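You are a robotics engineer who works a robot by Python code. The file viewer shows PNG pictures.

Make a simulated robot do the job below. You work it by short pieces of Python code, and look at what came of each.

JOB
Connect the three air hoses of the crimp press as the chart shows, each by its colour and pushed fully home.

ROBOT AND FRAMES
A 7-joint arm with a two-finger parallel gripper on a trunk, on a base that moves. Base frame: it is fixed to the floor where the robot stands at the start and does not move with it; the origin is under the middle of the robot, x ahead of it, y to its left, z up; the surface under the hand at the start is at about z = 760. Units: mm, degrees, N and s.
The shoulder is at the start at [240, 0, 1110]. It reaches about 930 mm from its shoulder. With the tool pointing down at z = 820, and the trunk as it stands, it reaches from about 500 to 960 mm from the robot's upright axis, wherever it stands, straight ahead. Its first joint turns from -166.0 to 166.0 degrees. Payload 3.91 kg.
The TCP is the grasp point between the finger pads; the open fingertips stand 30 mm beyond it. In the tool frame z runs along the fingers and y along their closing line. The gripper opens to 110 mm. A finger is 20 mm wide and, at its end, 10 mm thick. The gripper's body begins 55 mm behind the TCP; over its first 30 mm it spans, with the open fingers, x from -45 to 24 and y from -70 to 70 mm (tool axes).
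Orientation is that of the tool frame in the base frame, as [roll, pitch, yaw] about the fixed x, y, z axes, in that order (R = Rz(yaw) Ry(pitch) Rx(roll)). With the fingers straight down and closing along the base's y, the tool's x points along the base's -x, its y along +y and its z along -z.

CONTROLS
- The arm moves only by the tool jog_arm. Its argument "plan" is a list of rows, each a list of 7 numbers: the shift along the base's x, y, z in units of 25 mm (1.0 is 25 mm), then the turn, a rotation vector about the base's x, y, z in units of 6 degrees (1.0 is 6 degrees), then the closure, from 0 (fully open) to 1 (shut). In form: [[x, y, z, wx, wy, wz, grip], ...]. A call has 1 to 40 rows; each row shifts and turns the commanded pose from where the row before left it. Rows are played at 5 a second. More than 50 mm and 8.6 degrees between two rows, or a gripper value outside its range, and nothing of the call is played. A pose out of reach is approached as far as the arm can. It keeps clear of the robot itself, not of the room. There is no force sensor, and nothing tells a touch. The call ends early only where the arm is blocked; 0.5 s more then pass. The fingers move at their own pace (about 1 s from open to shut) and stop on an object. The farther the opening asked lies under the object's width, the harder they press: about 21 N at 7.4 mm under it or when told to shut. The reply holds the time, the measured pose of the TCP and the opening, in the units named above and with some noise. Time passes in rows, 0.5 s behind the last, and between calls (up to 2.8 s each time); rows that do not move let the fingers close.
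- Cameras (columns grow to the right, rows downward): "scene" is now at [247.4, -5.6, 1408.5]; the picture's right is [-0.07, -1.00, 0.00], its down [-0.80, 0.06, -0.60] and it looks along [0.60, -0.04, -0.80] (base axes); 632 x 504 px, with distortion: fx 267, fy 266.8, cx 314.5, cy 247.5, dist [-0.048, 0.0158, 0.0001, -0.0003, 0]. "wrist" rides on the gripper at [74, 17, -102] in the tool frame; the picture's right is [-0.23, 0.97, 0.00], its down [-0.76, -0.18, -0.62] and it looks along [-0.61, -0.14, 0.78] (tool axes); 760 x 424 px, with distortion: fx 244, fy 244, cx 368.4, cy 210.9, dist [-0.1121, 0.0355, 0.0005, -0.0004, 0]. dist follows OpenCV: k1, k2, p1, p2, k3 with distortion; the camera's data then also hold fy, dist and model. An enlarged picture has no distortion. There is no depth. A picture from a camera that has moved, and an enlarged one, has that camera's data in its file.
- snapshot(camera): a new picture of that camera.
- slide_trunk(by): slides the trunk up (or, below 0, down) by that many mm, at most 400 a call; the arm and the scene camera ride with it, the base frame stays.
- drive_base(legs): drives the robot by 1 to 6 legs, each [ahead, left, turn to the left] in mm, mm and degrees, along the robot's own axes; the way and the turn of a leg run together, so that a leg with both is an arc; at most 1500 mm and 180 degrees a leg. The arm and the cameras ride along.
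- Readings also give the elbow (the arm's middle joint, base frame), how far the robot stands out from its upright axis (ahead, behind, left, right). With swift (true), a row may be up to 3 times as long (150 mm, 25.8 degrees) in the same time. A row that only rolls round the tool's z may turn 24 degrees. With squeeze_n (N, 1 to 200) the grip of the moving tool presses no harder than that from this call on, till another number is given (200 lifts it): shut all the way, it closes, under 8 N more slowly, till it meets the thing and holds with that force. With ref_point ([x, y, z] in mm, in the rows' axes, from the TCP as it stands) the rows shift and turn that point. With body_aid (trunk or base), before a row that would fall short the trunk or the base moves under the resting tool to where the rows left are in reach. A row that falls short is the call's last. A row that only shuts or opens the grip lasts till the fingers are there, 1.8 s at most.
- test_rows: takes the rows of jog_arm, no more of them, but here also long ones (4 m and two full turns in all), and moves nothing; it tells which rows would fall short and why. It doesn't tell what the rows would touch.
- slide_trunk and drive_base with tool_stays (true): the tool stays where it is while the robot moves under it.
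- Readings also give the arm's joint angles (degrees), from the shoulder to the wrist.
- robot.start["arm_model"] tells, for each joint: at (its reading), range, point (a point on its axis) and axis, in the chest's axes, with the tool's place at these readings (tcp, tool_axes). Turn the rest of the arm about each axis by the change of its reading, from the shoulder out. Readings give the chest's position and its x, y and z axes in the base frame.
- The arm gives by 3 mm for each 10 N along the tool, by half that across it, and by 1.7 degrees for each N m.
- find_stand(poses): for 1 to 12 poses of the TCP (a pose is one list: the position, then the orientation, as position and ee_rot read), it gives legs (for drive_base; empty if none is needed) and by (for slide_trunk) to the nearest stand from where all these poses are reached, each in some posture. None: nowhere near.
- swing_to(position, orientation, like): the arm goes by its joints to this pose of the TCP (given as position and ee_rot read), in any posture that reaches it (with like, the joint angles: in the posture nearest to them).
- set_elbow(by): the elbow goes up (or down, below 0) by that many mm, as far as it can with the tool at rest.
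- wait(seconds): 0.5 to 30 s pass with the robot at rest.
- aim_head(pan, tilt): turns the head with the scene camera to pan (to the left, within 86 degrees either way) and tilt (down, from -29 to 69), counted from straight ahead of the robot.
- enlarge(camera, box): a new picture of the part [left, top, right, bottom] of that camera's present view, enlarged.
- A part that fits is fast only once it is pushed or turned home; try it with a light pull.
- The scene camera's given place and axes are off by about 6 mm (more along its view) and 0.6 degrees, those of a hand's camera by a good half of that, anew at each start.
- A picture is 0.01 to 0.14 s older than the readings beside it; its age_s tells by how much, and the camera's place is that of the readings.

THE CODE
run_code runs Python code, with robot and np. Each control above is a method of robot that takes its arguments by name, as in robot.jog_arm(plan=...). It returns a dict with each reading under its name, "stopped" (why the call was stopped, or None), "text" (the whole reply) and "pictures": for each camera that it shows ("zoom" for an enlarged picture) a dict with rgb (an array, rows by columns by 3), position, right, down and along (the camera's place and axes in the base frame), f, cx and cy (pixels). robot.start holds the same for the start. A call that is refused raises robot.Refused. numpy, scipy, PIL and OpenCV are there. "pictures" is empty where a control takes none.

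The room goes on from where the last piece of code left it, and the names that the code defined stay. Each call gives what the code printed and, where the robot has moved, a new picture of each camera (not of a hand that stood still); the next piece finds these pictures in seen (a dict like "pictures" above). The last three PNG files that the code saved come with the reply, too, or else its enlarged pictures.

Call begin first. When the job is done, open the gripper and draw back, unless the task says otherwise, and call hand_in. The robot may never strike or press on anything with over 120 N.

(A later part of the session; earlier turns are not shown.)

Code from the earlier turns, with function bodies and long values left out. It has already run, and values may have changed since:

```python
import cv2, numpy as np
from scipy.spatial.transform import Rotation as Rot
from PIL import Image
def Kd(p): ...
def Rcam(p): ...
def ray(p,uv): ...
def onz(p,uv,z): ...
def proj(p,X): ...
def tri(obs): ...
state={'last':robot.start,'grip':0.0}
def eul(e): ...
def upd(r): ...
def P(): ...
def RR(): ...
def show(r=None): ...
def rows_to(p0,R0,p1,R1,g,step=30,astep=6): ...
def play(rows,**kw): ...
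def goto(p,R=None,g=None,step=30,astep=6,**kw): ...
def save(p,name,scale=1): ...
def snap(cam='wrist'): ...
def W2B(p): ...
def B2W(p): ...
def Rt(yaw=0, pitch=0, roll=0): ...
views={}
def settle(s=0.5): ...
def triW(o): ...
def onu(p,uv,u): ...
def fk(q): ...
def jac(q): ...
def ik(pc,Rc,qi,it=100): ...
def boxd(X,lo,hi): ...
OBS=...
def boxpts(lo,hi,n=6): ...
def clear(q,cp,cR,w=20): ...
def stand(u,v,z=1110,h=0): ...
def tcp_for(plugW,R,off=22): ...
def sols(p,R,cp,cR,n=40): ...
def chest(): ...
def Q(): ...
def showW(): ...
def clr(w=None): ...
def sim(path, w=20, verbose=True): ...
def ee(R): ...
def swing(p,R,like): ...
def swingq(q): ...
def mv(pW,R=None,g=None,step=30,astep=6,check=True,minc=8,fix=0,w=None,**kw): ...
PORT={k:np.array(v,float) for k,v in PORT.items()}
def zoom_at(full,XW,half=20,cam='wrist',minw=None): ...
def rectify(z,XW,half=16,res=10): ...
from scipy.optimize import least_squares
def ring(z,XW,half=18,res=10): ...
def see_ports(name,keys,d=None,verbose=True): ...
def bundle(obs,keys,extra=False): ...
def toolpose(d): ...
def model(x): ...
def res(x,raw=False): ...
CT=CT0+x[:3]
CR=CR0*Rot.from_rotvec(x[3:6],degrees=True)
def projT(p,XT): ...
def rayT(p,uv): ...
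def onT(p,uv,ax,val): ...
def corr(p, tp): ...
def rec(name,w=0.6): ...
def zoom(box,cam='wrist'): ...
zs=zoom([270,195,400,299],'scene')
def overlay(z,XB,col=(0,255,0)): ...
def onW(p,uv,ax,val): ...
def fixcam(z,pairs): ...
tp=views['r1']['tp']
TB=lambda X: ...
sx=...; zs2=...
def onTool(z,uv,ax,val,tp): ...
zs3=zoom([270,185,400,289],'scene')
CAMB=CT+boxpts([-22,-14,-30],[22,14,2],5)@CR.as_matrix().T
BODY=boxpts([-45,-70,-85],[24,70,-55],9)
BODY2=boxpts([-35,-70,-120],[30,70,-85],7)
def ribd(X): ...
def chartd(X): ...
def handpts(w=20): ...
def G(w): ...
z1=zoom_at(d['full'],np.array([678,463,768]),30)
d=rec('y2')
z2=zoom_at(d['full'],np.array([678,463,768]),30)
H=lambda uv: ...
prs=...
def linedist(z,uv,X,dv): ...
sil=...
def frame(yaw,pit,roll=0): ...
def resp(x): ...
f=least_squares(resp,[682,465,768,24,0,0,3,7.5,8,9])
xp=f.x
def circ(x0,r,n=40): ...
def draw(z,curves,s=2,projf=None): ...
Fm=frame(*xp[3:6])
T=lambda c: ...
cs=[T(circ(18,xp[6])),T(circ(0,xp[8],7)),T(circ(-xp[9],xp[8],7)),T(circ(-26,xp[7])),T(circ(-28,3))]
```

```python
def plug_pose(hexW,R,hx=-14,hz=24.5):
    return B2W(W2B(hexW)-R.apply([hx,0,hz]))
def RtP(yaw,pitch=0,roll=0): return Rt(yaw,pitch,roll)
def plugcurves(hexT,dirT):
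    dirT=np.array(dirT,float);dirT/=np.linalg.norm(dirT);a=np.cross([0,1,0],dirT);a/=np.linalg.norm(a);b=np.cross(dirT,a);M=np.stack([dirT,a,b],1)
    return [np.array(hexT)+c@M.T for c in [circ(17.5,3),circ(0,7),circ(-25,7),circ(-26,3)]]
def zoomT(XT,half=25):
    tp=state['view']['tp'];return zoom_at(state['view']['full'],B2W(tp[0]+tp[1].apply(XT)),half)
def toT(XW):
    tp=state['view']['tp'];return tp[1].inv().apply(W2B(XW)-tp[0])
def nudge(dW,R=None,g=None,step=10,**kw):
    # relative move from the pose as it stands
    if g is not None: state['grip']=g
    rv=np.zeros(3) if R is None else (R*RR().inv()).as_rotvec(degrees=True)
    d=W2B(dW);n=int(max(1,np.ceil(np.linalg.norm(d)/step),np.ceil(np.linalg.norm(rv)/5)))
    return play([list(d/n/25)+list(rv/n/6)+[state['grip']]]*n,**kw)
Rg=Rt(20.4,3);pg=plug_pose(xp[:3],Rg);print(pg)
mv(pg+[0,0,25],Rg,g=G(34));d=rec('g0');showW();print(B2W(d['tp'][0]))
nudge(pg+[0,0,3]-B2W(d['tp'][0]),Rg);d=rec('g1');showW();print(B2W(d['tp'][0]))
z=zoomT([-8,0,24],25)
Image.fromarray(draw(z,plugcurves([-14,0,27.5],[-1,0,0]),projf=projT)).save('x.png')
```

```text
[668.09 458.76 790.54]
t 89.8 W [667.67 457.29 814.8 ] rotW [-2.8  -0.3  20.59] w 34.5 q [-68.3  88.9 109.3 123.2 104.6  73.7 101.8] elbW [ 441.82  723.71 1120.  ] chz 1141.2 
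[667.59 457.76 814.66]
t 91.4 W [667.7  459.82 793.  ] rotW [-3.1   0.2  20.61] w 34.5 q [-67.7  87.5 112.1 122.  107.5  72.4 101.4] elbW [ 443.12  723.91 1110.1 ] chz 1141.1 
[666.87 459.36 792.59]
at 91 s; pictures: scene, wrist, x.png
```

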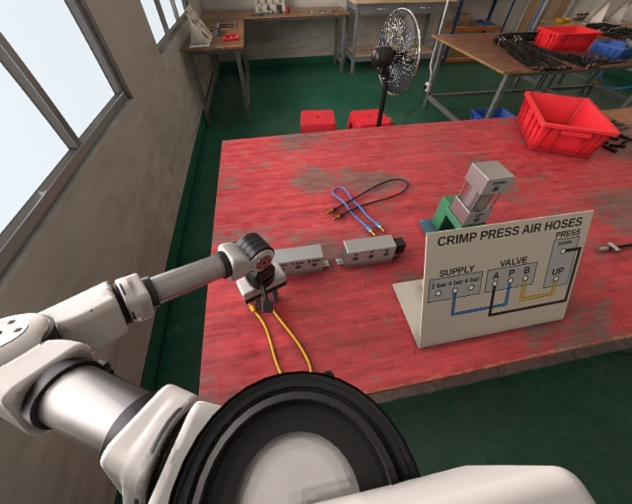

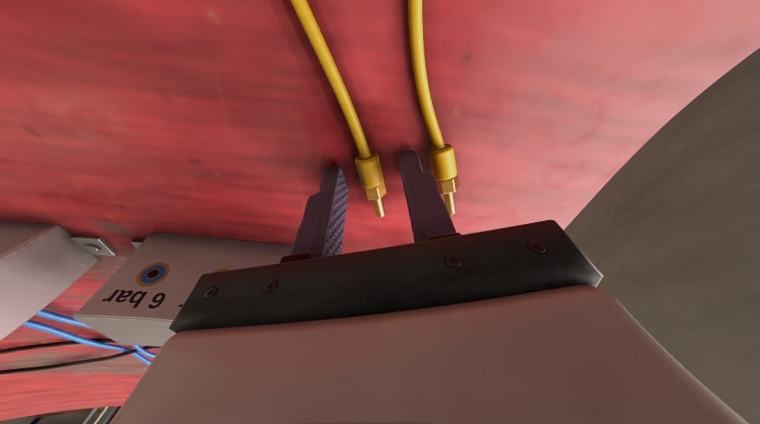

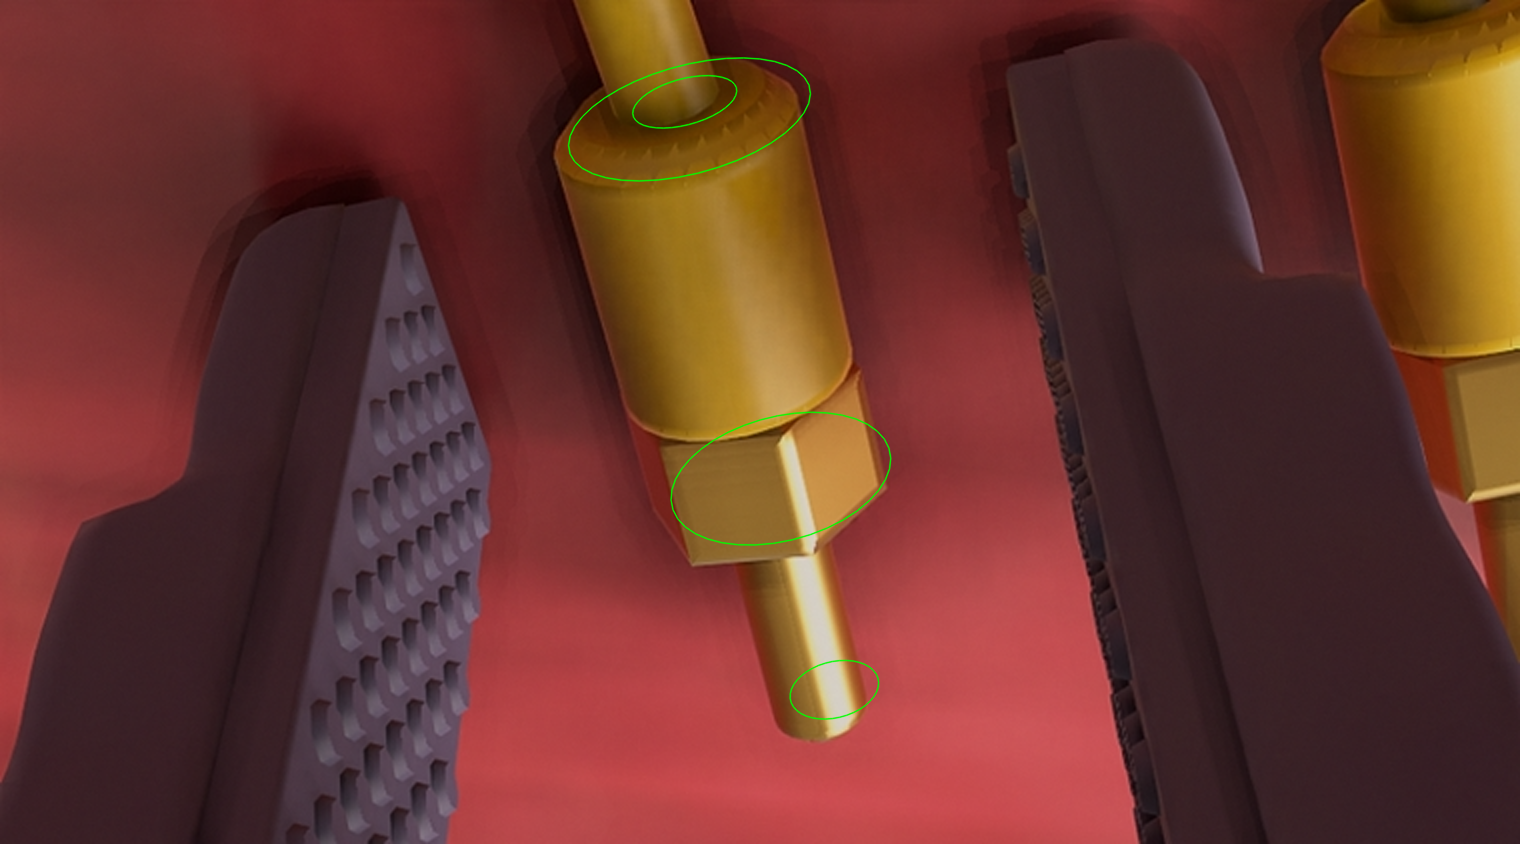

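```python
nudge([0.7,-0.5,-1.5]);
def grip(g,n=2,**kw):
    state['grip']=g;return play([[0,0,0,0,0,0,g]]*n,**kw)
grip(1.0);d=rec('g2');showW();print(B2W(d['tp'][0]))
z=zoomT([-8,0,24],25)
Image.fromarray(draw(z,plugcurves([-14,0,24.5],[-1,0,0]),projf=projT)).save('x.png')
nudge([0,0,60],step=15);d=rec('g3');showW()
z=zoomT([-8,0,24],25)
Image.fromarray(draw(z,plugcurves([-14,0,24.5],[-1,0,0]),projf=projT)).save('y.png')
```

```text
t 93.5 W [668.   458.87 792.5 ] rotW [-3.1   0.2  20.61] w 13.8 q [-67.4  87.4 112.1 121.7 107.5  72.3 101.3] elbW [ 448.46  723.95 1114.  ] chz 1141.2 
[668.03 457.89 791.34]
t 95.3 W [667.54 457.36 850.3 ] rotW [-3.1   0.2  20.61] w 13.8 q [-68.7  92.4 105.6 125.1 100.3  75.4 101.5] elbW [ 437.27  724.77 1145.3 ] chz 1141.1
at 95 s; pictures: scene, wrist, x.png, y.png
```

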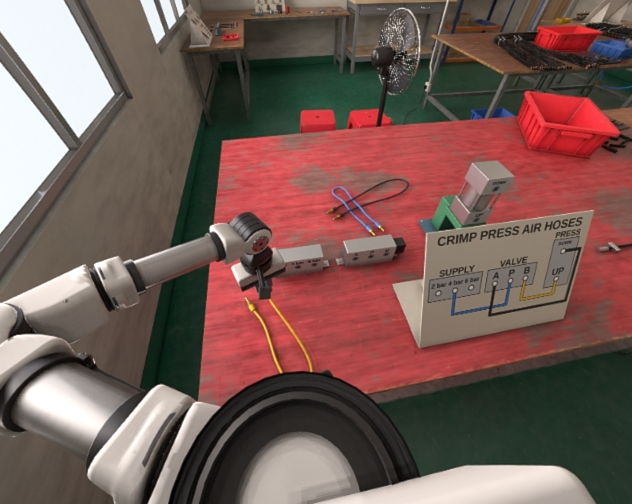

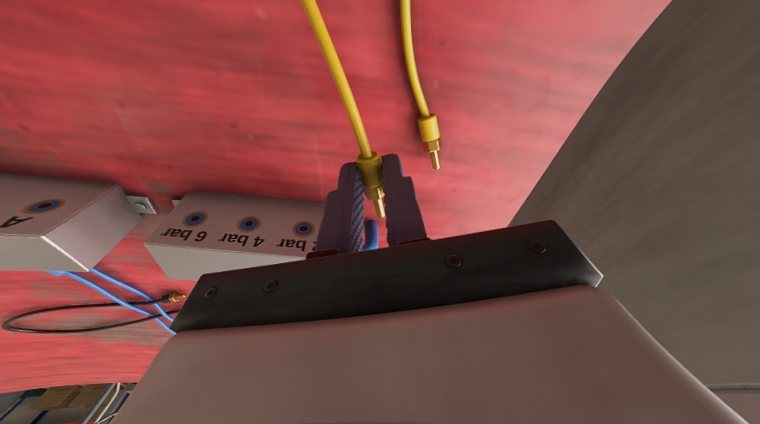

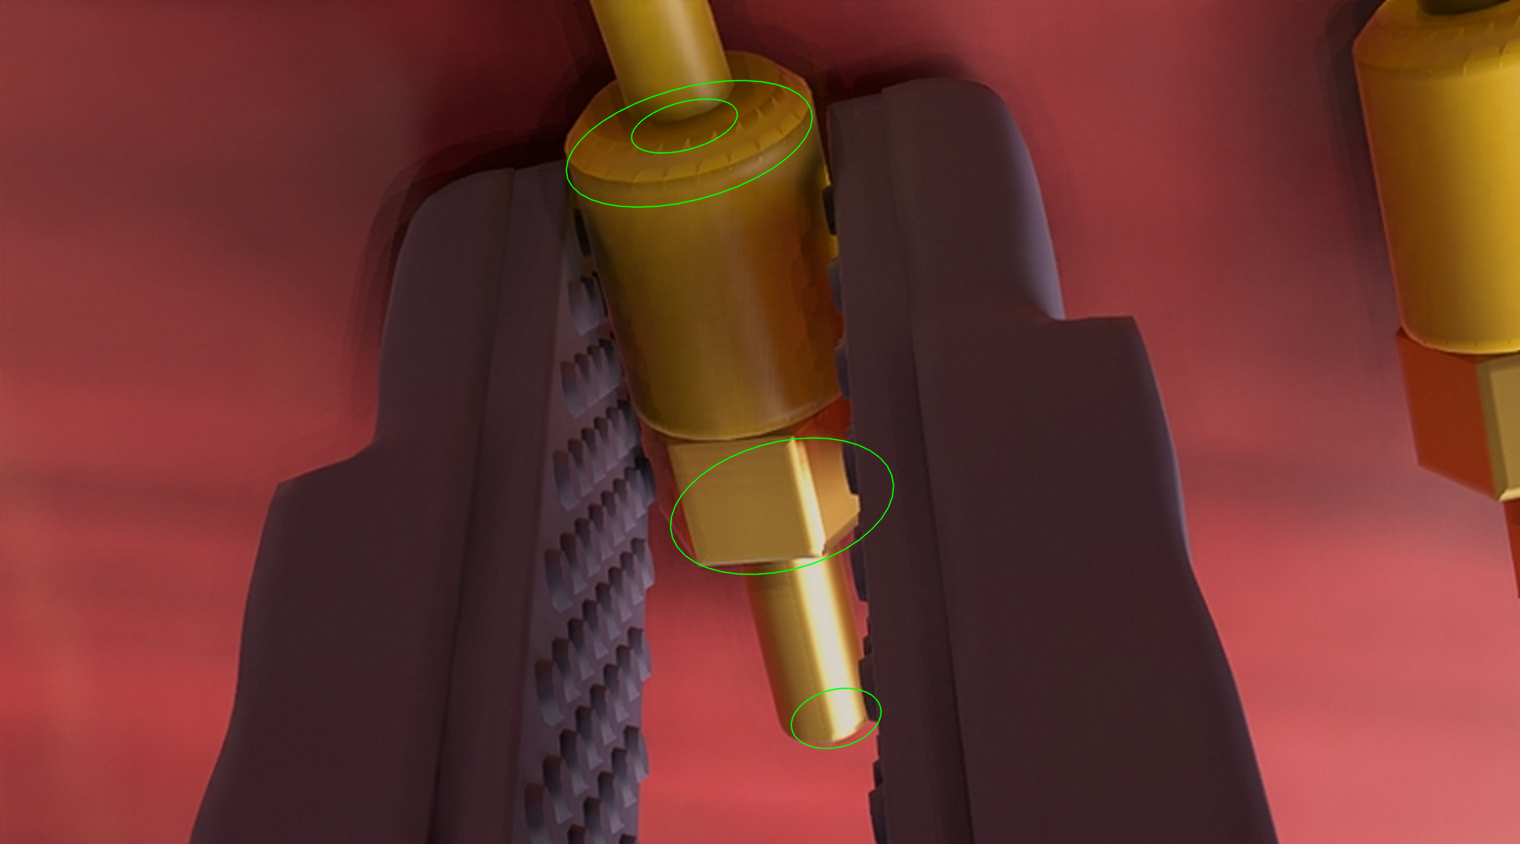

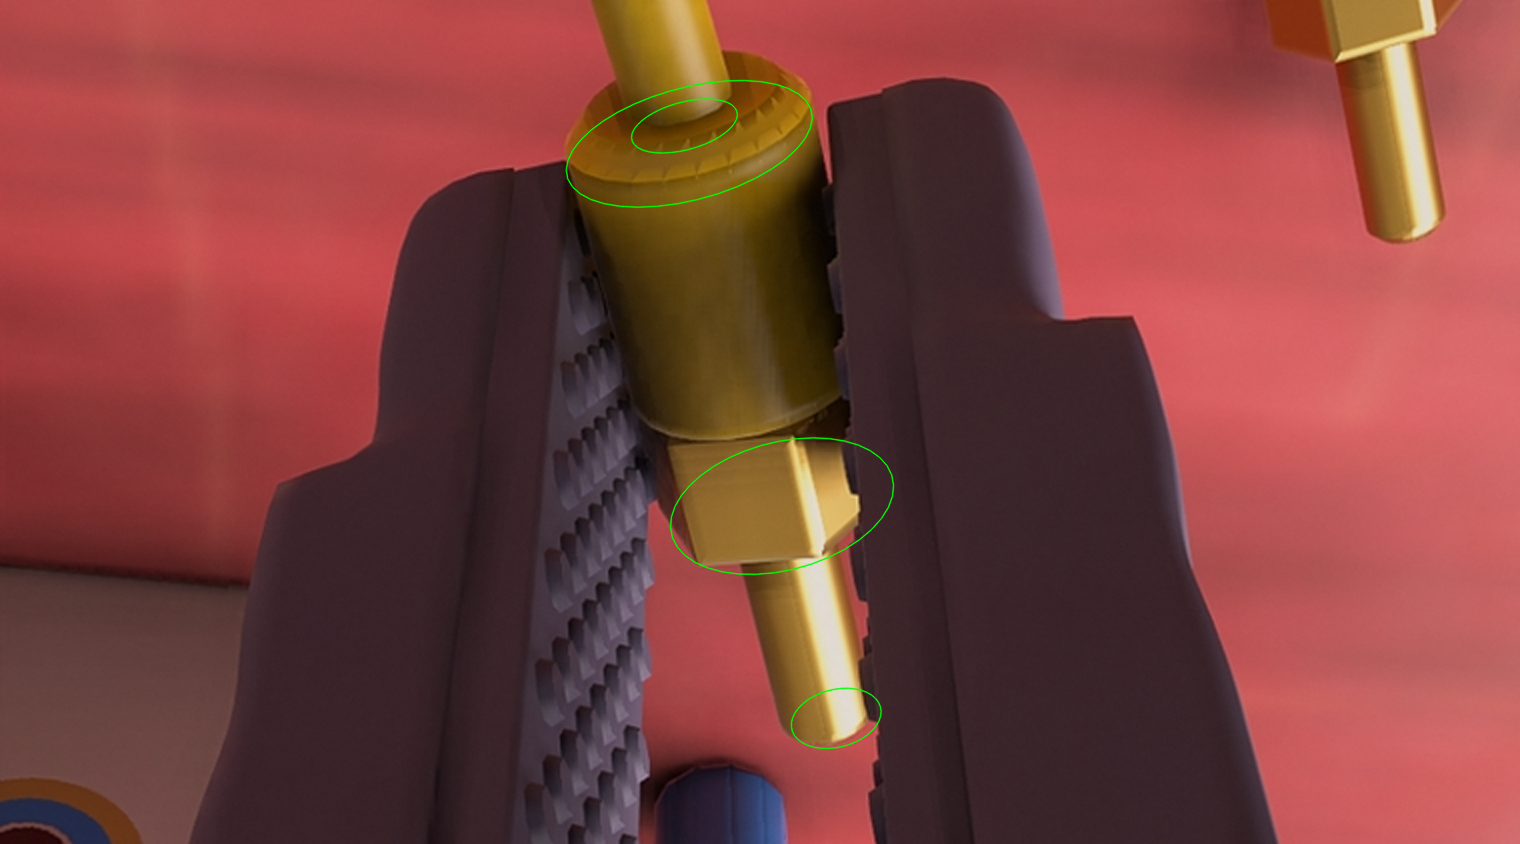

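```python
zg_y1=z
mv([690,330,940],Rt(0,0,-35),step=20);mv([700,200,960],Rt(0,0,-72),step=20);d=rec('h1');showW()
s=snap('scene');tp=d['tp']
def zoomS(XW,half=30):
    s=snap('scene');return zoom_at(s,np.array(XW,float),half,'scene')
zs=zoomS(B2W(tp[0]+tp[1].apply([-5,0,15])),10)
save(zs,'x.png',2)
zw=zoomT([-8,0,24],25);save(zw,'y.png',2)
```

```text
t 100.0 W [699.28 201.83 959.4 ] rotW [  0.  -71.7   0.1] w 13.8 q [-61.3  56.1  88.9 115.8  69.7  51.2 142.2] elbW [450.46 647.71 951.1 ] chz 1147.8
at 101 s; pictures: scene, wrist, x.png, y.png
```

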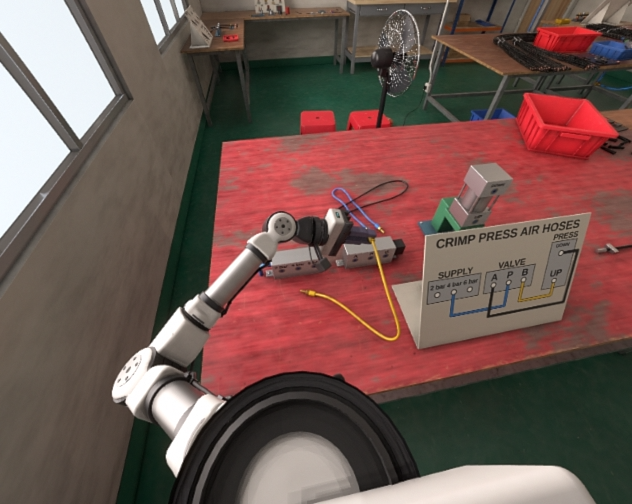

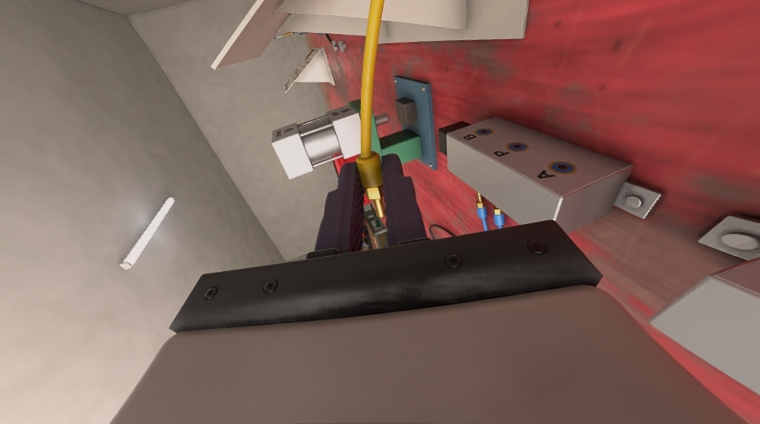

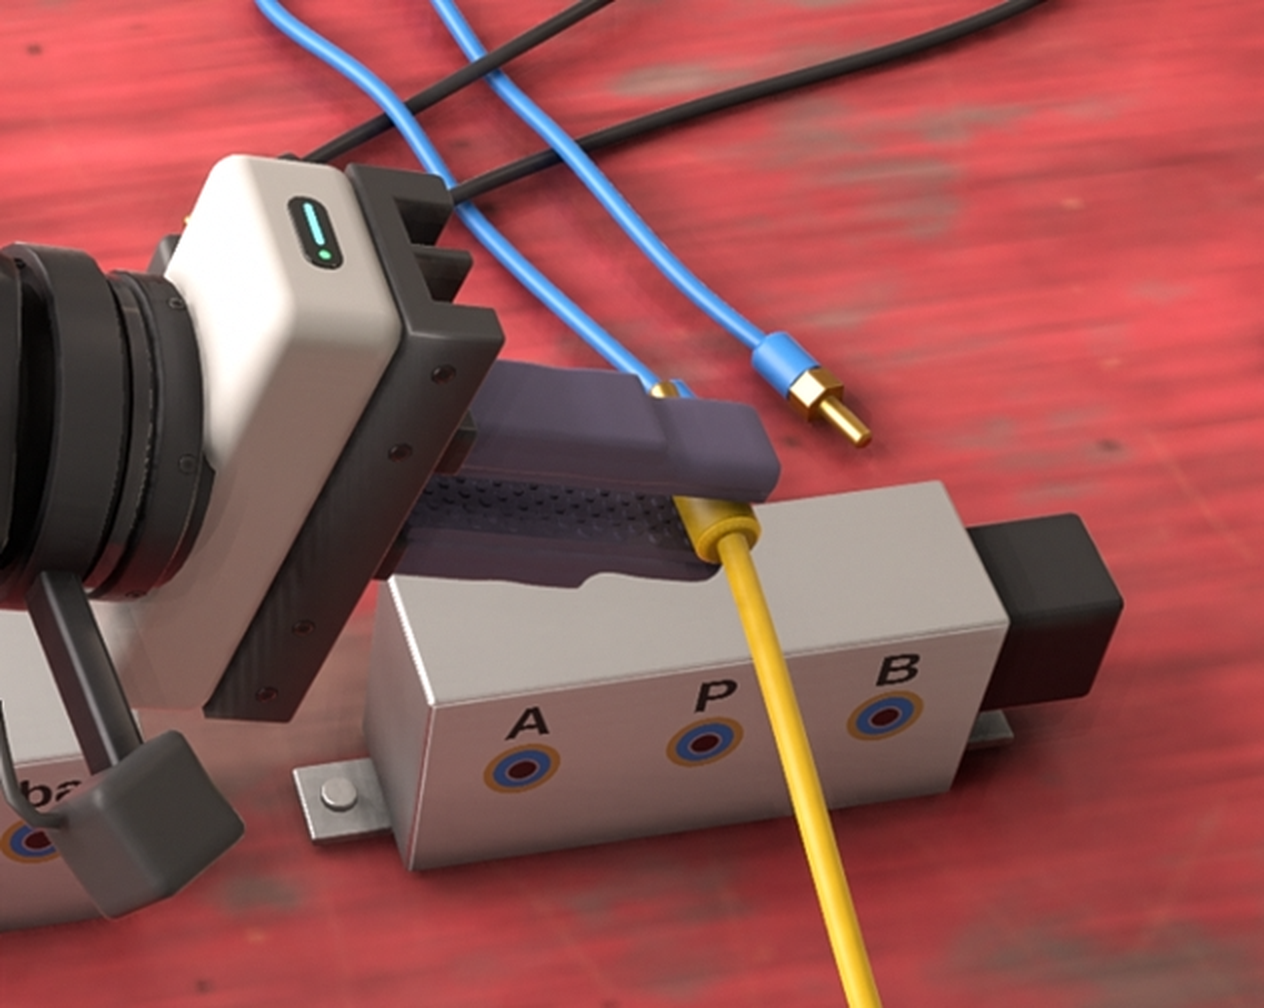

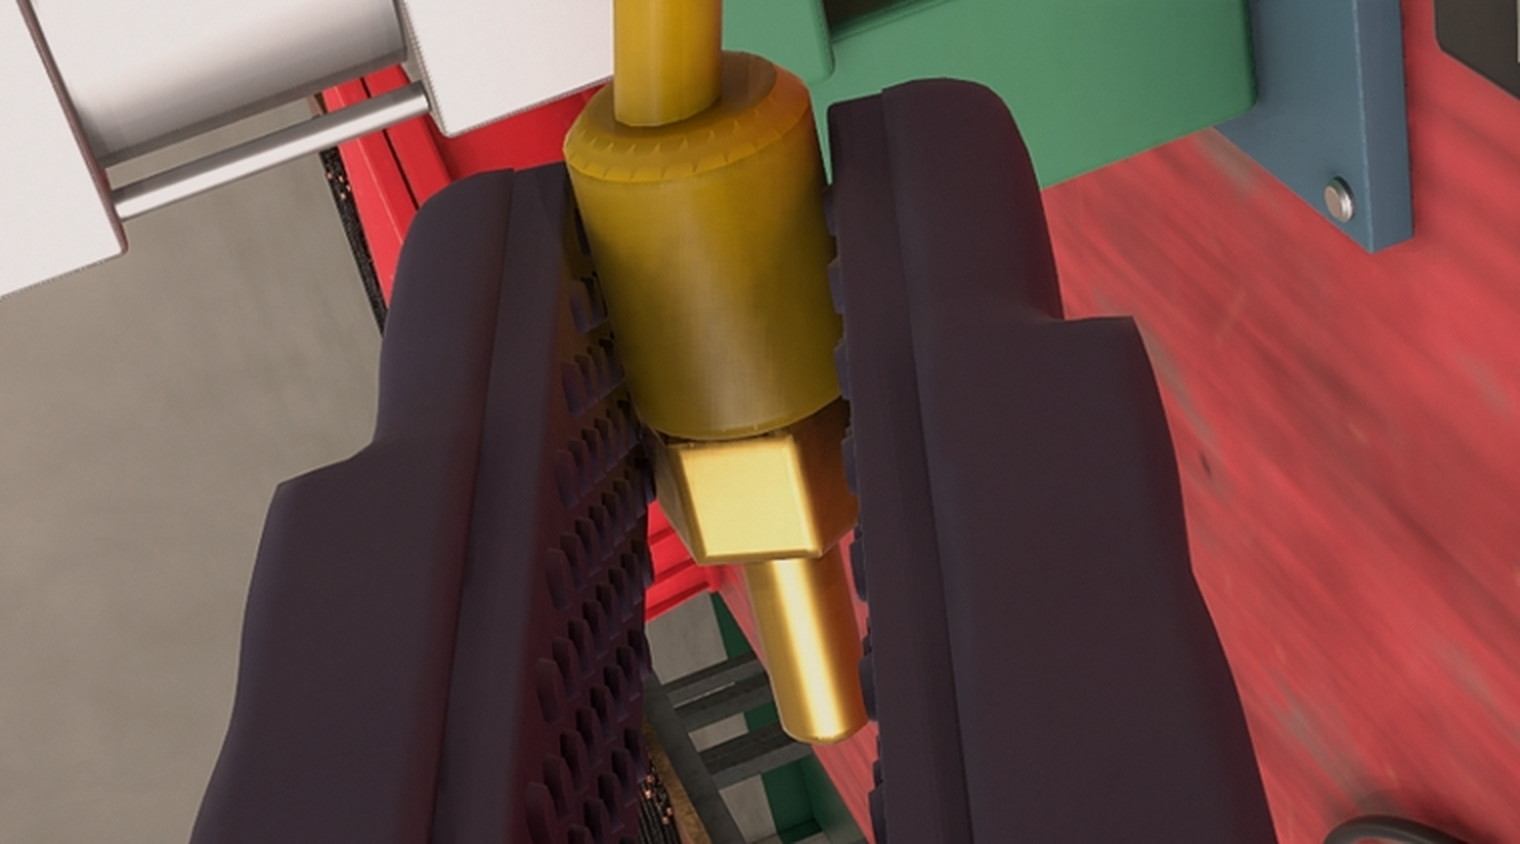

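```python
R1=Rot.from_rotvec(W2B([0,-40,0]),degrees=True)*Rt(0,0,-72)
sim([(W2B([740,250,1010]),R1)],14)
mv([740,250,1010],R1,step=20);d=rec('h2');showW();tp=d['tp']
zs=zoomS(B2W(tp[0]+tp[1].apply([-5,0,15])),10)
print(tp[1].inv().apply(zs['position']-tp[0]))
save(zs,'x.png',2)
```

```text
sim ok False {'upper': ('table', 90), 'fore': ('table', 93), 'wrist': ('supply', 125), 'body': ('supply', 88), 'cam': ('supply', 138), 'fing': ('valve', 113)} q [-63.47  46.84  75.89 117.11  78.97  56.61 172.  ]
Traceback (most recent call last):
  File "code35", line 4, in <module>
    mv([740,250,1010],R1,step=20);d=rec('h2');showW();tp=d['tp']
    ~~^^^^^^^^^^^^^^^^^^^^^^^^^^^
  File "code21", line 8, in mv
    if bad or not ok: raise RuntimeError(f'unsafe {ok} {bad} {q}')
                      ^^^^^^^^^^^^^^^^^^^^^^^^^^^^^^^^^^^^^^^^^^^^
RuntimeError: unsafe False {} [-63.47  46.84  75.89 117.11  78.97  56.61 172.  ]
at 101 s; pictures: none, as the robot has not moved
```

```python
mv([760,330,1000],Rt(20,0,-30),step=20);mv([760,400,1040],Rt(75,0,0),step=20);d=rec('h2');showW();tp=d['tp']
zs=zoomS(B2W(tp[0]+tp[1].apply([-5,0,15])),10)
print(tp[1].inv().apply(zs['position']-tp[0]))
save(zs,'x.png',2)
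```

```text
t 106.6 W [ 760.8   399.81 1039.7 ] rotW [ 0. -0. 75.] w 13.8 q [-53.9 110.2  91.1 105.1  70.7  83.8  54.9] elbW [ 502.03  655.23 1270.4 ] chz 1147.8 
[ 133.59  455.6  -412.2 ]
at 107 s; pictures: scene, wrist, x.png
```

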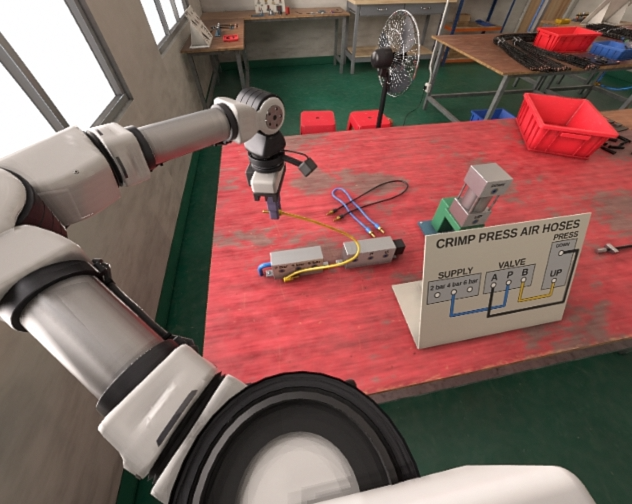

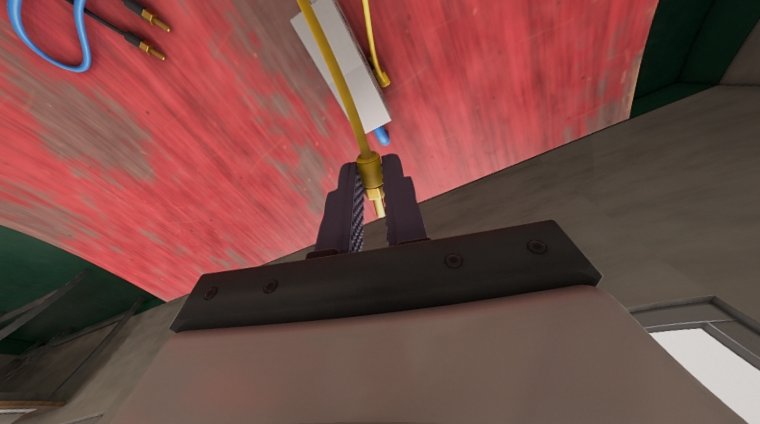

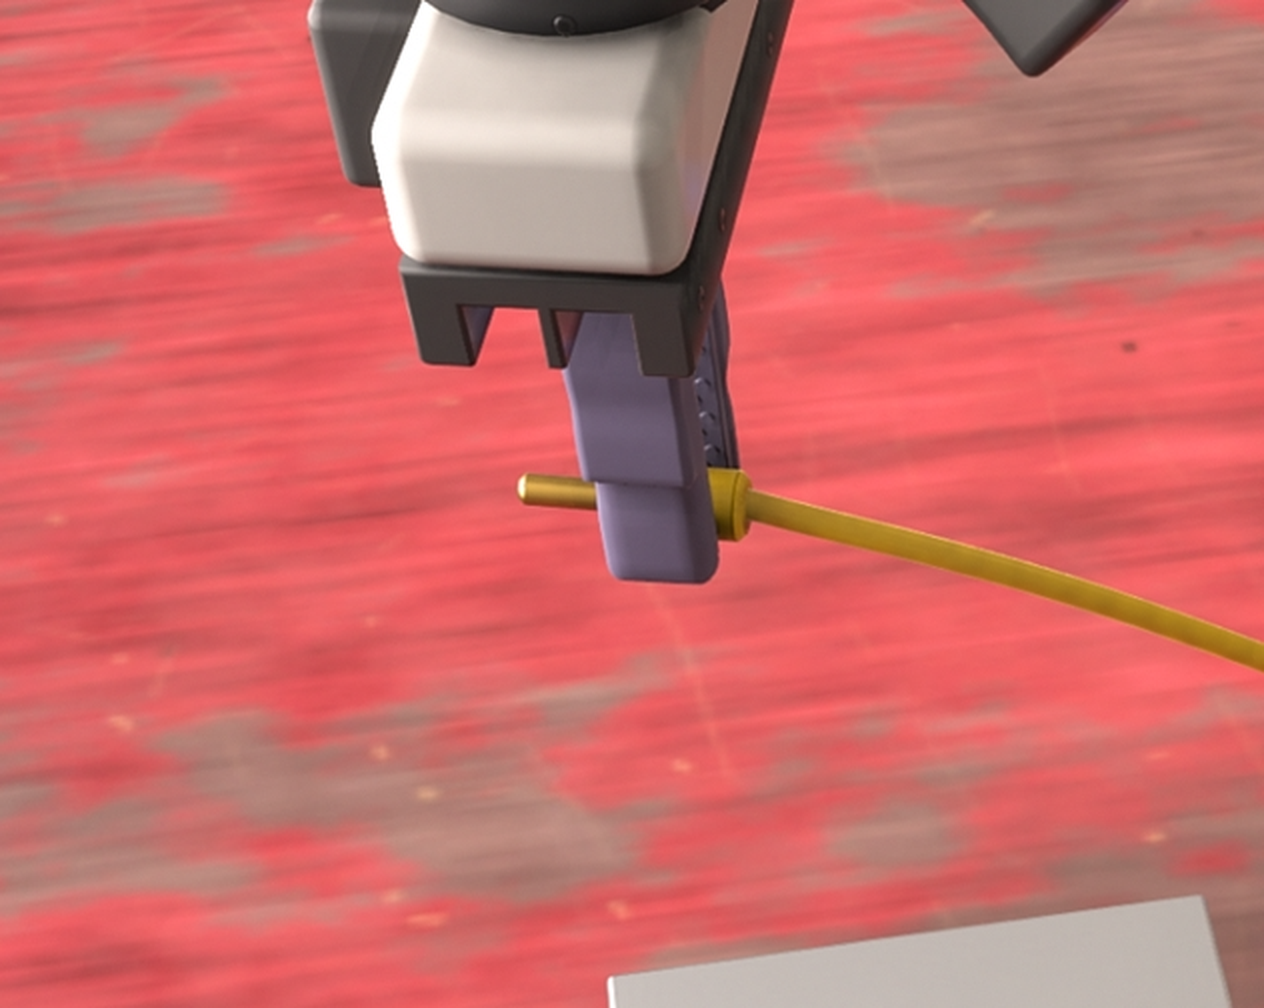

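```python
def corrS(z,x=None):
    x=sx if x is None else x
    Rm=Rcam(z);q=dict(z);M=Rm@Rot.from_rotvec(x[:3],degrees=True).as_matrix();q['right'],q['down'],q['along']=M.T;q['position']=z['position']+Rm@x[3:];return q
zc=corrS(zs)
crop=cv2.resize(zs['rgb'][215:305,245:395],None,fx=8,fy=8,interpolation=cv2.INTER_CUBIC);Image.fromarray(crop).save('x.png')
# subpixel silhouettes of stem and sleeve
im=zs['rgb'].astype(float);yel=(im[...,1]-im[...,2])/(im[...,0]+10)
def col_edges(c,r0,r1):
    p=yel[r0:r1,c];lv=(np.percentile(p,85)+np.percentile(p,5))/2;k=np.where(p>lv)[0]
    a,b=k[0],k[-1];return r0+a-(p[a]-lv)/(p[a]-p[a-1]),r0+b+(p[b]-lv)/(p[b]-p[b+1])
pts=[]
for c in list(range(268,295,3))+list(range(361,369,2)):
    try:
        e=col_edges(c,228,262) if c<300 else col_edges(c,226,278)
    except Exception as ex: continue
    X=onTool(zc,(c,np.mean(e)),1,0,tp);pts.append(X);print(c,np.round(e,1),X)
pts=np.array(pts);m=np.polyfit(pts[:,0],pts[:,2],1);print('slope deg',np.degrees(np.arctan(m[0])),m)
print('tip',onTool(zc,H((518,489)),1,0,tp),'rear',onTool(zc,H((746,505)),1,0,tp),'fingertip',onTool(zc,H((615,581)),1,15,tp),onTool(zc,H((705,584)),1,15,tp))
zw=zoomT([-8,0,24],25)
Image.fromarray(cv2.resize(zw['rgb'][:,230:500],None,fx=3,fy=3,interpolation=cv2.INTER_CUBIC)).save('y.png')
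```

```text
268 [236.8 251.4] [-26.57   0.    21.92]
271 [237.2 251.7] [-25.39   0.    22.01]
274 [237.4 252. ] [-24.21   0.    22.05]
277 [237.6 252.2] [-23.02   0.    22.07]
280 [237.9 252.3] [-21.83   0.    22.08]
283 [238.1 252.6] [-20.65   0.    22.11]
286 [238.3 252.9] [-19.47   0.    22.18]
289 [238.5 253.4] [-18.28   0.    22.24]
292 [240.2 254. ] [-17.17   0.    22.77]
361 [233.1 268.7] [10.14  0.   22.65]
363 [232.9 268.9] [10.94 -0.   22.57]
365 [233.7 269. ] [11.71  0.   22.77]
367 [233.5 269.5] [12.5   0.   22.78]
slope deg 0.9956324272437844 [ 0.02 22.52]
tip [-30.3    0.    22.29] rear [14.74  0.   23.01] fingertip [-9.26 15.   30.97] [ 8.52 15.   30.32]
at 107 s; pictures: x.png, y.png
```

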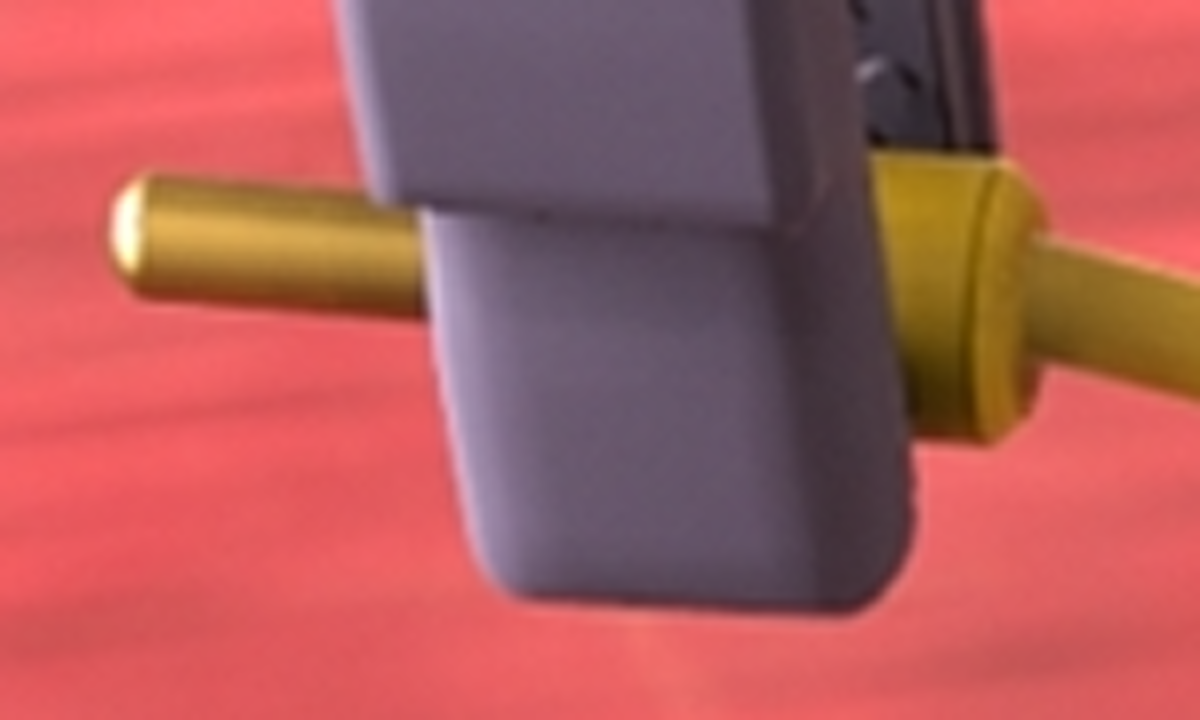

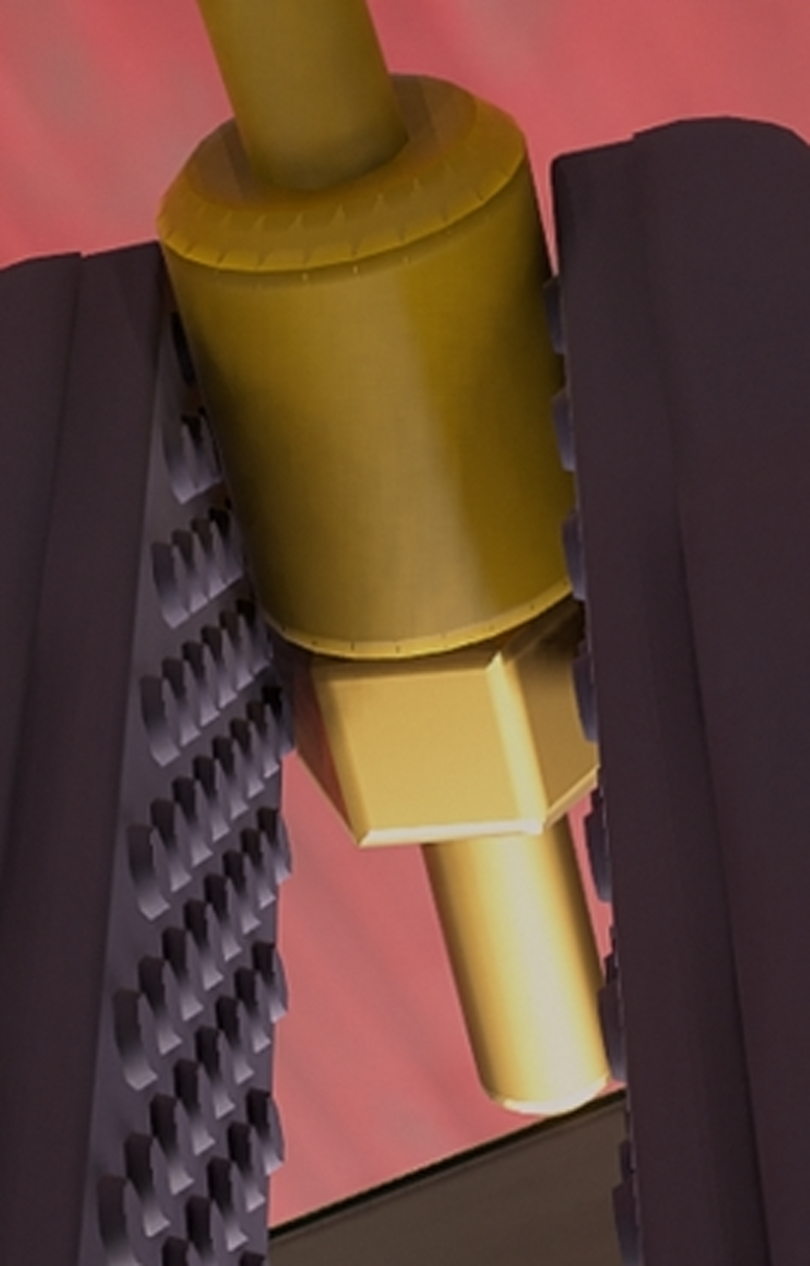

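```python
C3=lambda uv:((uv[0]+0.5)/3-0.5+230,(uv[1]+0.5)/3-0.5)
def ldT(z,uv,X,dv):
    o,v=rayT(z,uv);n=np.cross(v,dv);n/=np.linalg.norm(n);return abs((X-o)@n)
def fit_inhand(z,slv,stem,pit=None,yaw=None):
    def r_(x):
        X=np.array([0,x[0],x[1]]);dv=np.array([-1,np.tan(np.radians(x[2])),-np.tan(np.radians(x[3]))]);dv/=np.linalg.norm(dv)
        return np.r_[[(ldT(z,uv,X,dv)-7)/0.04 for uv in slv],[(ldT(z,uv,X,dv)-3)/0.04 for uv in stem],0 if pit is None else (x[3]-pit)/0.3,0 if yaw is None else (x[2]-yaw)/0.2]
    f=least_squares(r_,[0,23,0,0]);return f.x,f.fun
slv=[C3(p) for p in [(160,240),(262,610),(527,150),(548,270)]];stem=[C3(p) for p in [(425,848),(481,1085),(568,822),(604,985)]]
print(fit_inhand(zw,slv,stem));print(fit_inhand(zw,slv,stem,1.0))
for zz in [22,23,24]:
    print(zz,'tip edge',onT(zw,C3((550,1115)),2,zz-0.5-2.0),'hex front',onT(zw,C3((450,840)),2,zz-0.2-6.5),'hex rear',onT(zw,C3((400,662)),2,zz-6.5),'slv rear',onT(zw,C3((350,263)),2,zz+0.2-7))
```

```text
(array([-0.09, 25.43, -0.17,  6.24]), array([ 1.4 , -1.78,  1.62, -2.25, -1.24,  2.16,  1.01,  0.15,  0.  ,  0.  ]))
(array([-0.11, 25.53, -0.73,  1.18]), array([ 0.04, -1.26,  0.66, -2.63, -0.48,  3.62,  2.17,  1.72,  0.62,  0.  ]))
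22 tip edge [-29.35  -0.38  19.5 ] hex front [-11.34  -0.91  15.3 ] hex rear [-3.03 -1.02 15.5 ] slv rear [13.58  0.93 15.2 ]
23 tip edge [-30.19  -0.5   20.5 ] hex front [-12.05  -1.04  16.3 ] hex rear [-3.67 -1.16 16.5 ] slv rear [13.08  0.81 16.2 ]
24 tip edge [-31.02  -0.63  21.5 ] hex front [-12.76  -1.18  17.3 ] hex rear [-4.31 -1.3  17.5 ] slv rear [12.58  0.69 17.2 ]
at 107 s; pictures: none, as the robot has not moved
```

```python
INH={'tip':np.array([-30.2,0.0,22.6]),'pit':1.0}
_hp=handpts
def handpts(w=20):
    h=_hp(w)
    if INH.get('tip') is not None: h['plug']=INH['tip']+boxpts([0,-3,-3],[18,3,3],3)
    return h
def pose_tip(tipW,yaw=0,roll=0,dp=0):
    R=Rt(yaw,-INH['pit']+dp,roll);return B2W(W2B(tipW)-R.apply(INH['tip'])),R
def handclear(pW,R,w=14):
    out={}
    for k,v in handpts(w).items():
        X=B2W(W2B(pW)+R.apply(v));ds={o:float(f(X).min()) for o,f in OBS.items()};o=min(ds,key=ds.get);out[k]=(o,round(ds[o]))
    return out
U=PORT['UP'];print(U)
for roll in [-70,-75,-80]:
  for tip,yaw in [([760,0,935],-8),([755,-60,925],-10),([742,-95,915],-10),([738,-120,910],-10),([738,-140,902],-10),([738,-159.5,898],-10),([738,-159.5,898],-5),([738,-159.5,898],0),([743,-159.5,898],0),([764,-159.5,898],0)]:
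    print(roll,tip,yaw,handclear(*pose_tip(tip,yaw,roll)))
```

```text
[ 746.  -159.5  898. ]
-70 [760, 0, 935] -8 {'body': ('valve', 64), 'cam': ('chart', 60), 'fing': ('valve', 88), 'plug': ('valve', 105)}
-70 [755, -60, 925] -10 {'body': ('valve', 54), 'cam': ('chart', 44), 'fing': ('press', 54), 'plug': ('press', 57)}
-70 [742, -95, 915] -10 {'body': ('valve', 52), 'cam': ('chart', 38), 'fing': ('press', 31), 'plug': ('press', 23)}
-70 [738, -120, 910] -10 {'body': ('press', 46), 'cam': ('chart', 37), 'fing': ('press', 27), 'plug': ('press', 7)}
-70 [738, -140, 902] -10 {'body': ('press', 26), 'cam': ('rib', 30), 'fing': ('press', 23), 'plug': ('press', 6)}
-70 [738, -159.5, 898] -10 {'body': ('press', 7), 'cam': ('rib', 29), 'fing': ('press', 20), 'plug': ('press', 6)}
-70 [738, -159.5, 898] -5 {'body': ('press', 9), 'cam': ('rib', 17), 'fing': ('press', 23), 'plug': ('press', 7)}
-70 [738, -159.5, 898] 0 {'body': ('press', 10), 'cam': ('rib', 15), 'fing': ('press', 26), 'plug': ('press', 7)}
-70 [743, -159.5, 898] 0 {'body': ('press', 10), 'cam': ('rib', 18), 'fing': ('press', 21), 'plug': ('press', 2)}
-70 [764, -159.5, 898] 0 {'body': ('press', 10), 'cam': ('rib', 32), 'fing': ('press', 0), 'plug': ('press', 0)}
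-75 [760, 0, 935] -8 {'body': ('valve', 55), 'cam': ('chart', 66), 'fing': ('valve', 86), 'plug': ('valve', 105)}
-75 [755, -60, 925] -10 {'body': ('valve', 46), 'cam': ('chart', 51), 'fing': ('press', 55), 'plug': ('press', 57)}
-75 [742, -95, 915] -10 {'body': ('valve', 44), 'cam': ('chart', 44), 'fing': ('press', 31), 'plug': ('press', 23)}
-75 [738, -120, 910] -10 {'body': ('valve', 46), 'cam': ('rib', 38), 'fing': ('press', 27), 'plug': ('press', 7)}
-75 [738, -140, 902] -10 {'body': ('press', 34), 'cam': ('rib', 28), 'fing': ('press', 23), 'plug': ('press', 6)}
-75 [738, -159.5, 898] -10 {'body': ('press', 14), 'cam': ('rib', 26), 'fing': ('press', 20), 'plug': ('press', 6)}
-75 [738, -159.5, 898] -5 {'body': ('press', 16), 'cam': ('rib', 13), 'fing': ('press', 23), 'plug': ('press', 7)}
-75 [738, -159.5, 898] 0 {'body': ('press', 18), 'cam': ('rib', 13), 'fing': ('press', 26), 'plug': ('press', 7)}
-75 [743, -159.5, 898] 0 {'body': ('press', 18), 'cam': ('rib', 15), 'fing': ('press', 21), 'plug': ('press', 2)}
-75 [764, -159.5, 898] 0 {'body': ('press', 18), 'cam': ('rib', 29), 'fing': ('press', 1), 'plug': ('press', 0)}
-80 [760, 0, 935] -8 {'body': ('valve', 47), 'cam': ('chart', 72), 'fing': ('valve', 84), 'plug': ('valve', 105)}
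-80 [755, -60, 925] -10 {'body': ('valve', 38), 'cam': ('chart', 57), 'fing': ('press', 56), 'plug': ('press', 58)}
-80 [742, -95, 915] -10 {'body': ('valve', 34), 'cam': ('chart', 51), 'fing': ('press', 32), 'plug': ('press', 23)}
-80 [738, -120, 910] -10 {'body': ('valve', 34), 'cam': ('rib', 36), 'fing': ('press', 27), 'plug': ('press', 7)}
-80 [738, -140, 902] -10 {'body': ('valve', 34), 'cam': ('rib', 26), 'fing': ('press', 23), 'plug': ('press', 6)}
-80 [738, -159.5, 898] -10 {'body': ('press', 22), 'cam': ('rib', 22), 'fing': ('press', 20), 'plug': ('press', 6)}
-80 [738, -159.5, 898] -5 {'body': ('press', 24), 'cam': ('rib', 10), 'fing': ('press', 23), 'plug': ('press', 7)}
-80 [738, -159.5, 898] 0 {'body': ('press', 25), 'cam': ('rib', 11), 'fing': ('press', 27), 'plug': ('press', 7)}
-80 [743, -159.5, 898] 0 {'body': ('press', 25), 'cam': ('rib', 14), 'fing': ('press', 22), 'plug': ('press', 2)}
-80 [764, -159.5, 898] 0 {'body': ('press', 25), 'cam': ('rib', 26), 'fing': ('press', 1), 'plug': ('press', 0)}
at 107 s; pictures: none, as the robot has not moved
```

```python
RL=-74
mv([770,320,1000],Rt(35,0,-30),step=20)
mv(*pose_tip([800,170,960],0,RL),step=20);showW()
mv(*pose_tip([790,60,945],-8,RL),step=15);d=rec('u0');showW();print(clr())
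upd(robot.aim_head(pan=-22,tilt=48))
zs=zoomS([640,150,830],200)
```

```text
t 111.5 W [769.36 190.61 967.8 ] rotW [  0.72 -73.9   -0.51] w 13.8 q [-50.   56.7  80.8 100.4  62.8  55.2 150.4] elbW [497.97 614.55 957.6 ] chz 1153.0 
t 114.2 W [765.12  88.01 951.6 ] rotW [  0.71 -73.6   -8.02] w 13.8 q [-33.9  57.   78.8  91.8  62.6  53.8 153.2] elbW [550.6  543.54 962.9 ] chz 1153.0 
{'upper': ('table', 145), 'fore': ('supply', 110), 'wrist': ('valve', 101), 'body': ('valve', 67), 'cam': ('valve', 115), 'fing': ('valve', 94), 'plug': ('valve', 108)}
at 116 s; pictures: scene, wrist, 218_zoom.png
```

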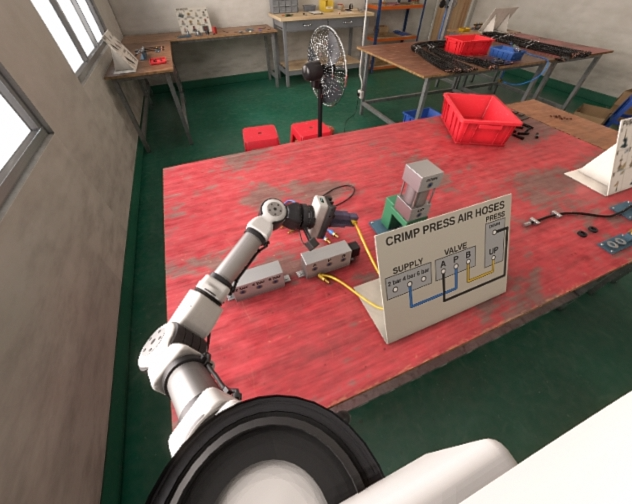

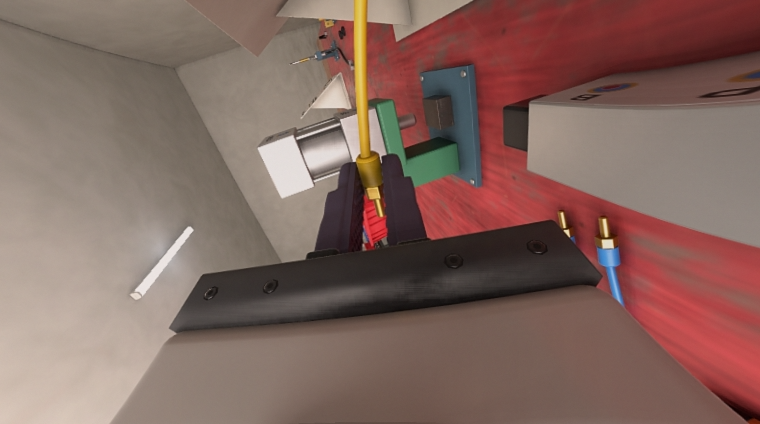

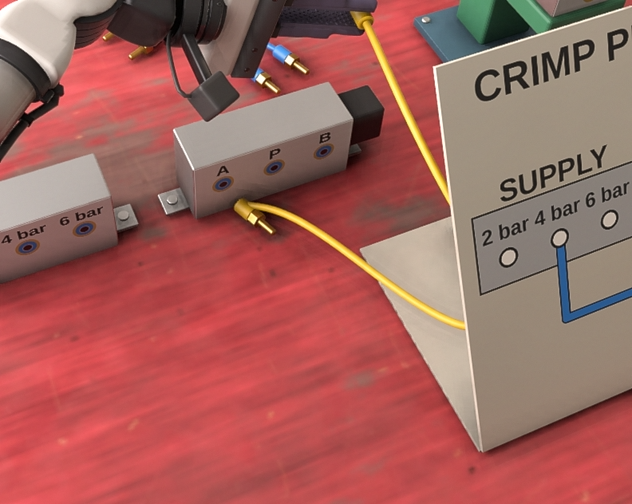

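```python
mv(*pose_tip([755,-50,925],-10,RL),step=12);d=rec('u1');showW();print(clr())
save(d['full'],'x.png',1)
mv(*pose_tip([737,-105,912],-10,RL),step=10,minc=6);d=rec('u2');showW();print(clr())
see_ports('u2',['UP','DOWN'])
zs=zoomS([640,100,830],200);save(zs,'y.png')
```

```text
t 118.5 W [729.26 -23.07 931.8 ] rotW [  0.37 -74.1  -10.55] w 13.8 q [-20.2  56.4  79.6  87.7  65.7  44.9 151.5] elbW [573.61 476.77 961.5 ] chz 1155.1 
{'upper': ('table', 143), 'fore': ('valve', 97), 'wrist': ('valve', 80), 'body': ('valve', 47), 'cam': ('chart', 49), 'fing': ('press', 64), 'plug': ('press', 67)}
t 120.7 W [710.57 -78.02 917.2 ] rotW [  1.45 -74.   -10.01] w 13.8 q [-12.5  56.2  79.2  83.7  67.1  40.8 150.8] elbW [577.92 434.89 961.6 ] chz 1155.1 
{'upper': ('table', 142), 'fore': ('chart', 75), 'wrist': ('valve', 67), 'body': ('valve', 45), 'cam': ('chart', 40), 'fing': ('press', 32), 'plug': ('press', 16)}
   UP none
   DOWN [746.0, -162.0, 1011.77] 7.65 0.032
at 121 s; pictures: scene, wrist, x.png, y.png
```

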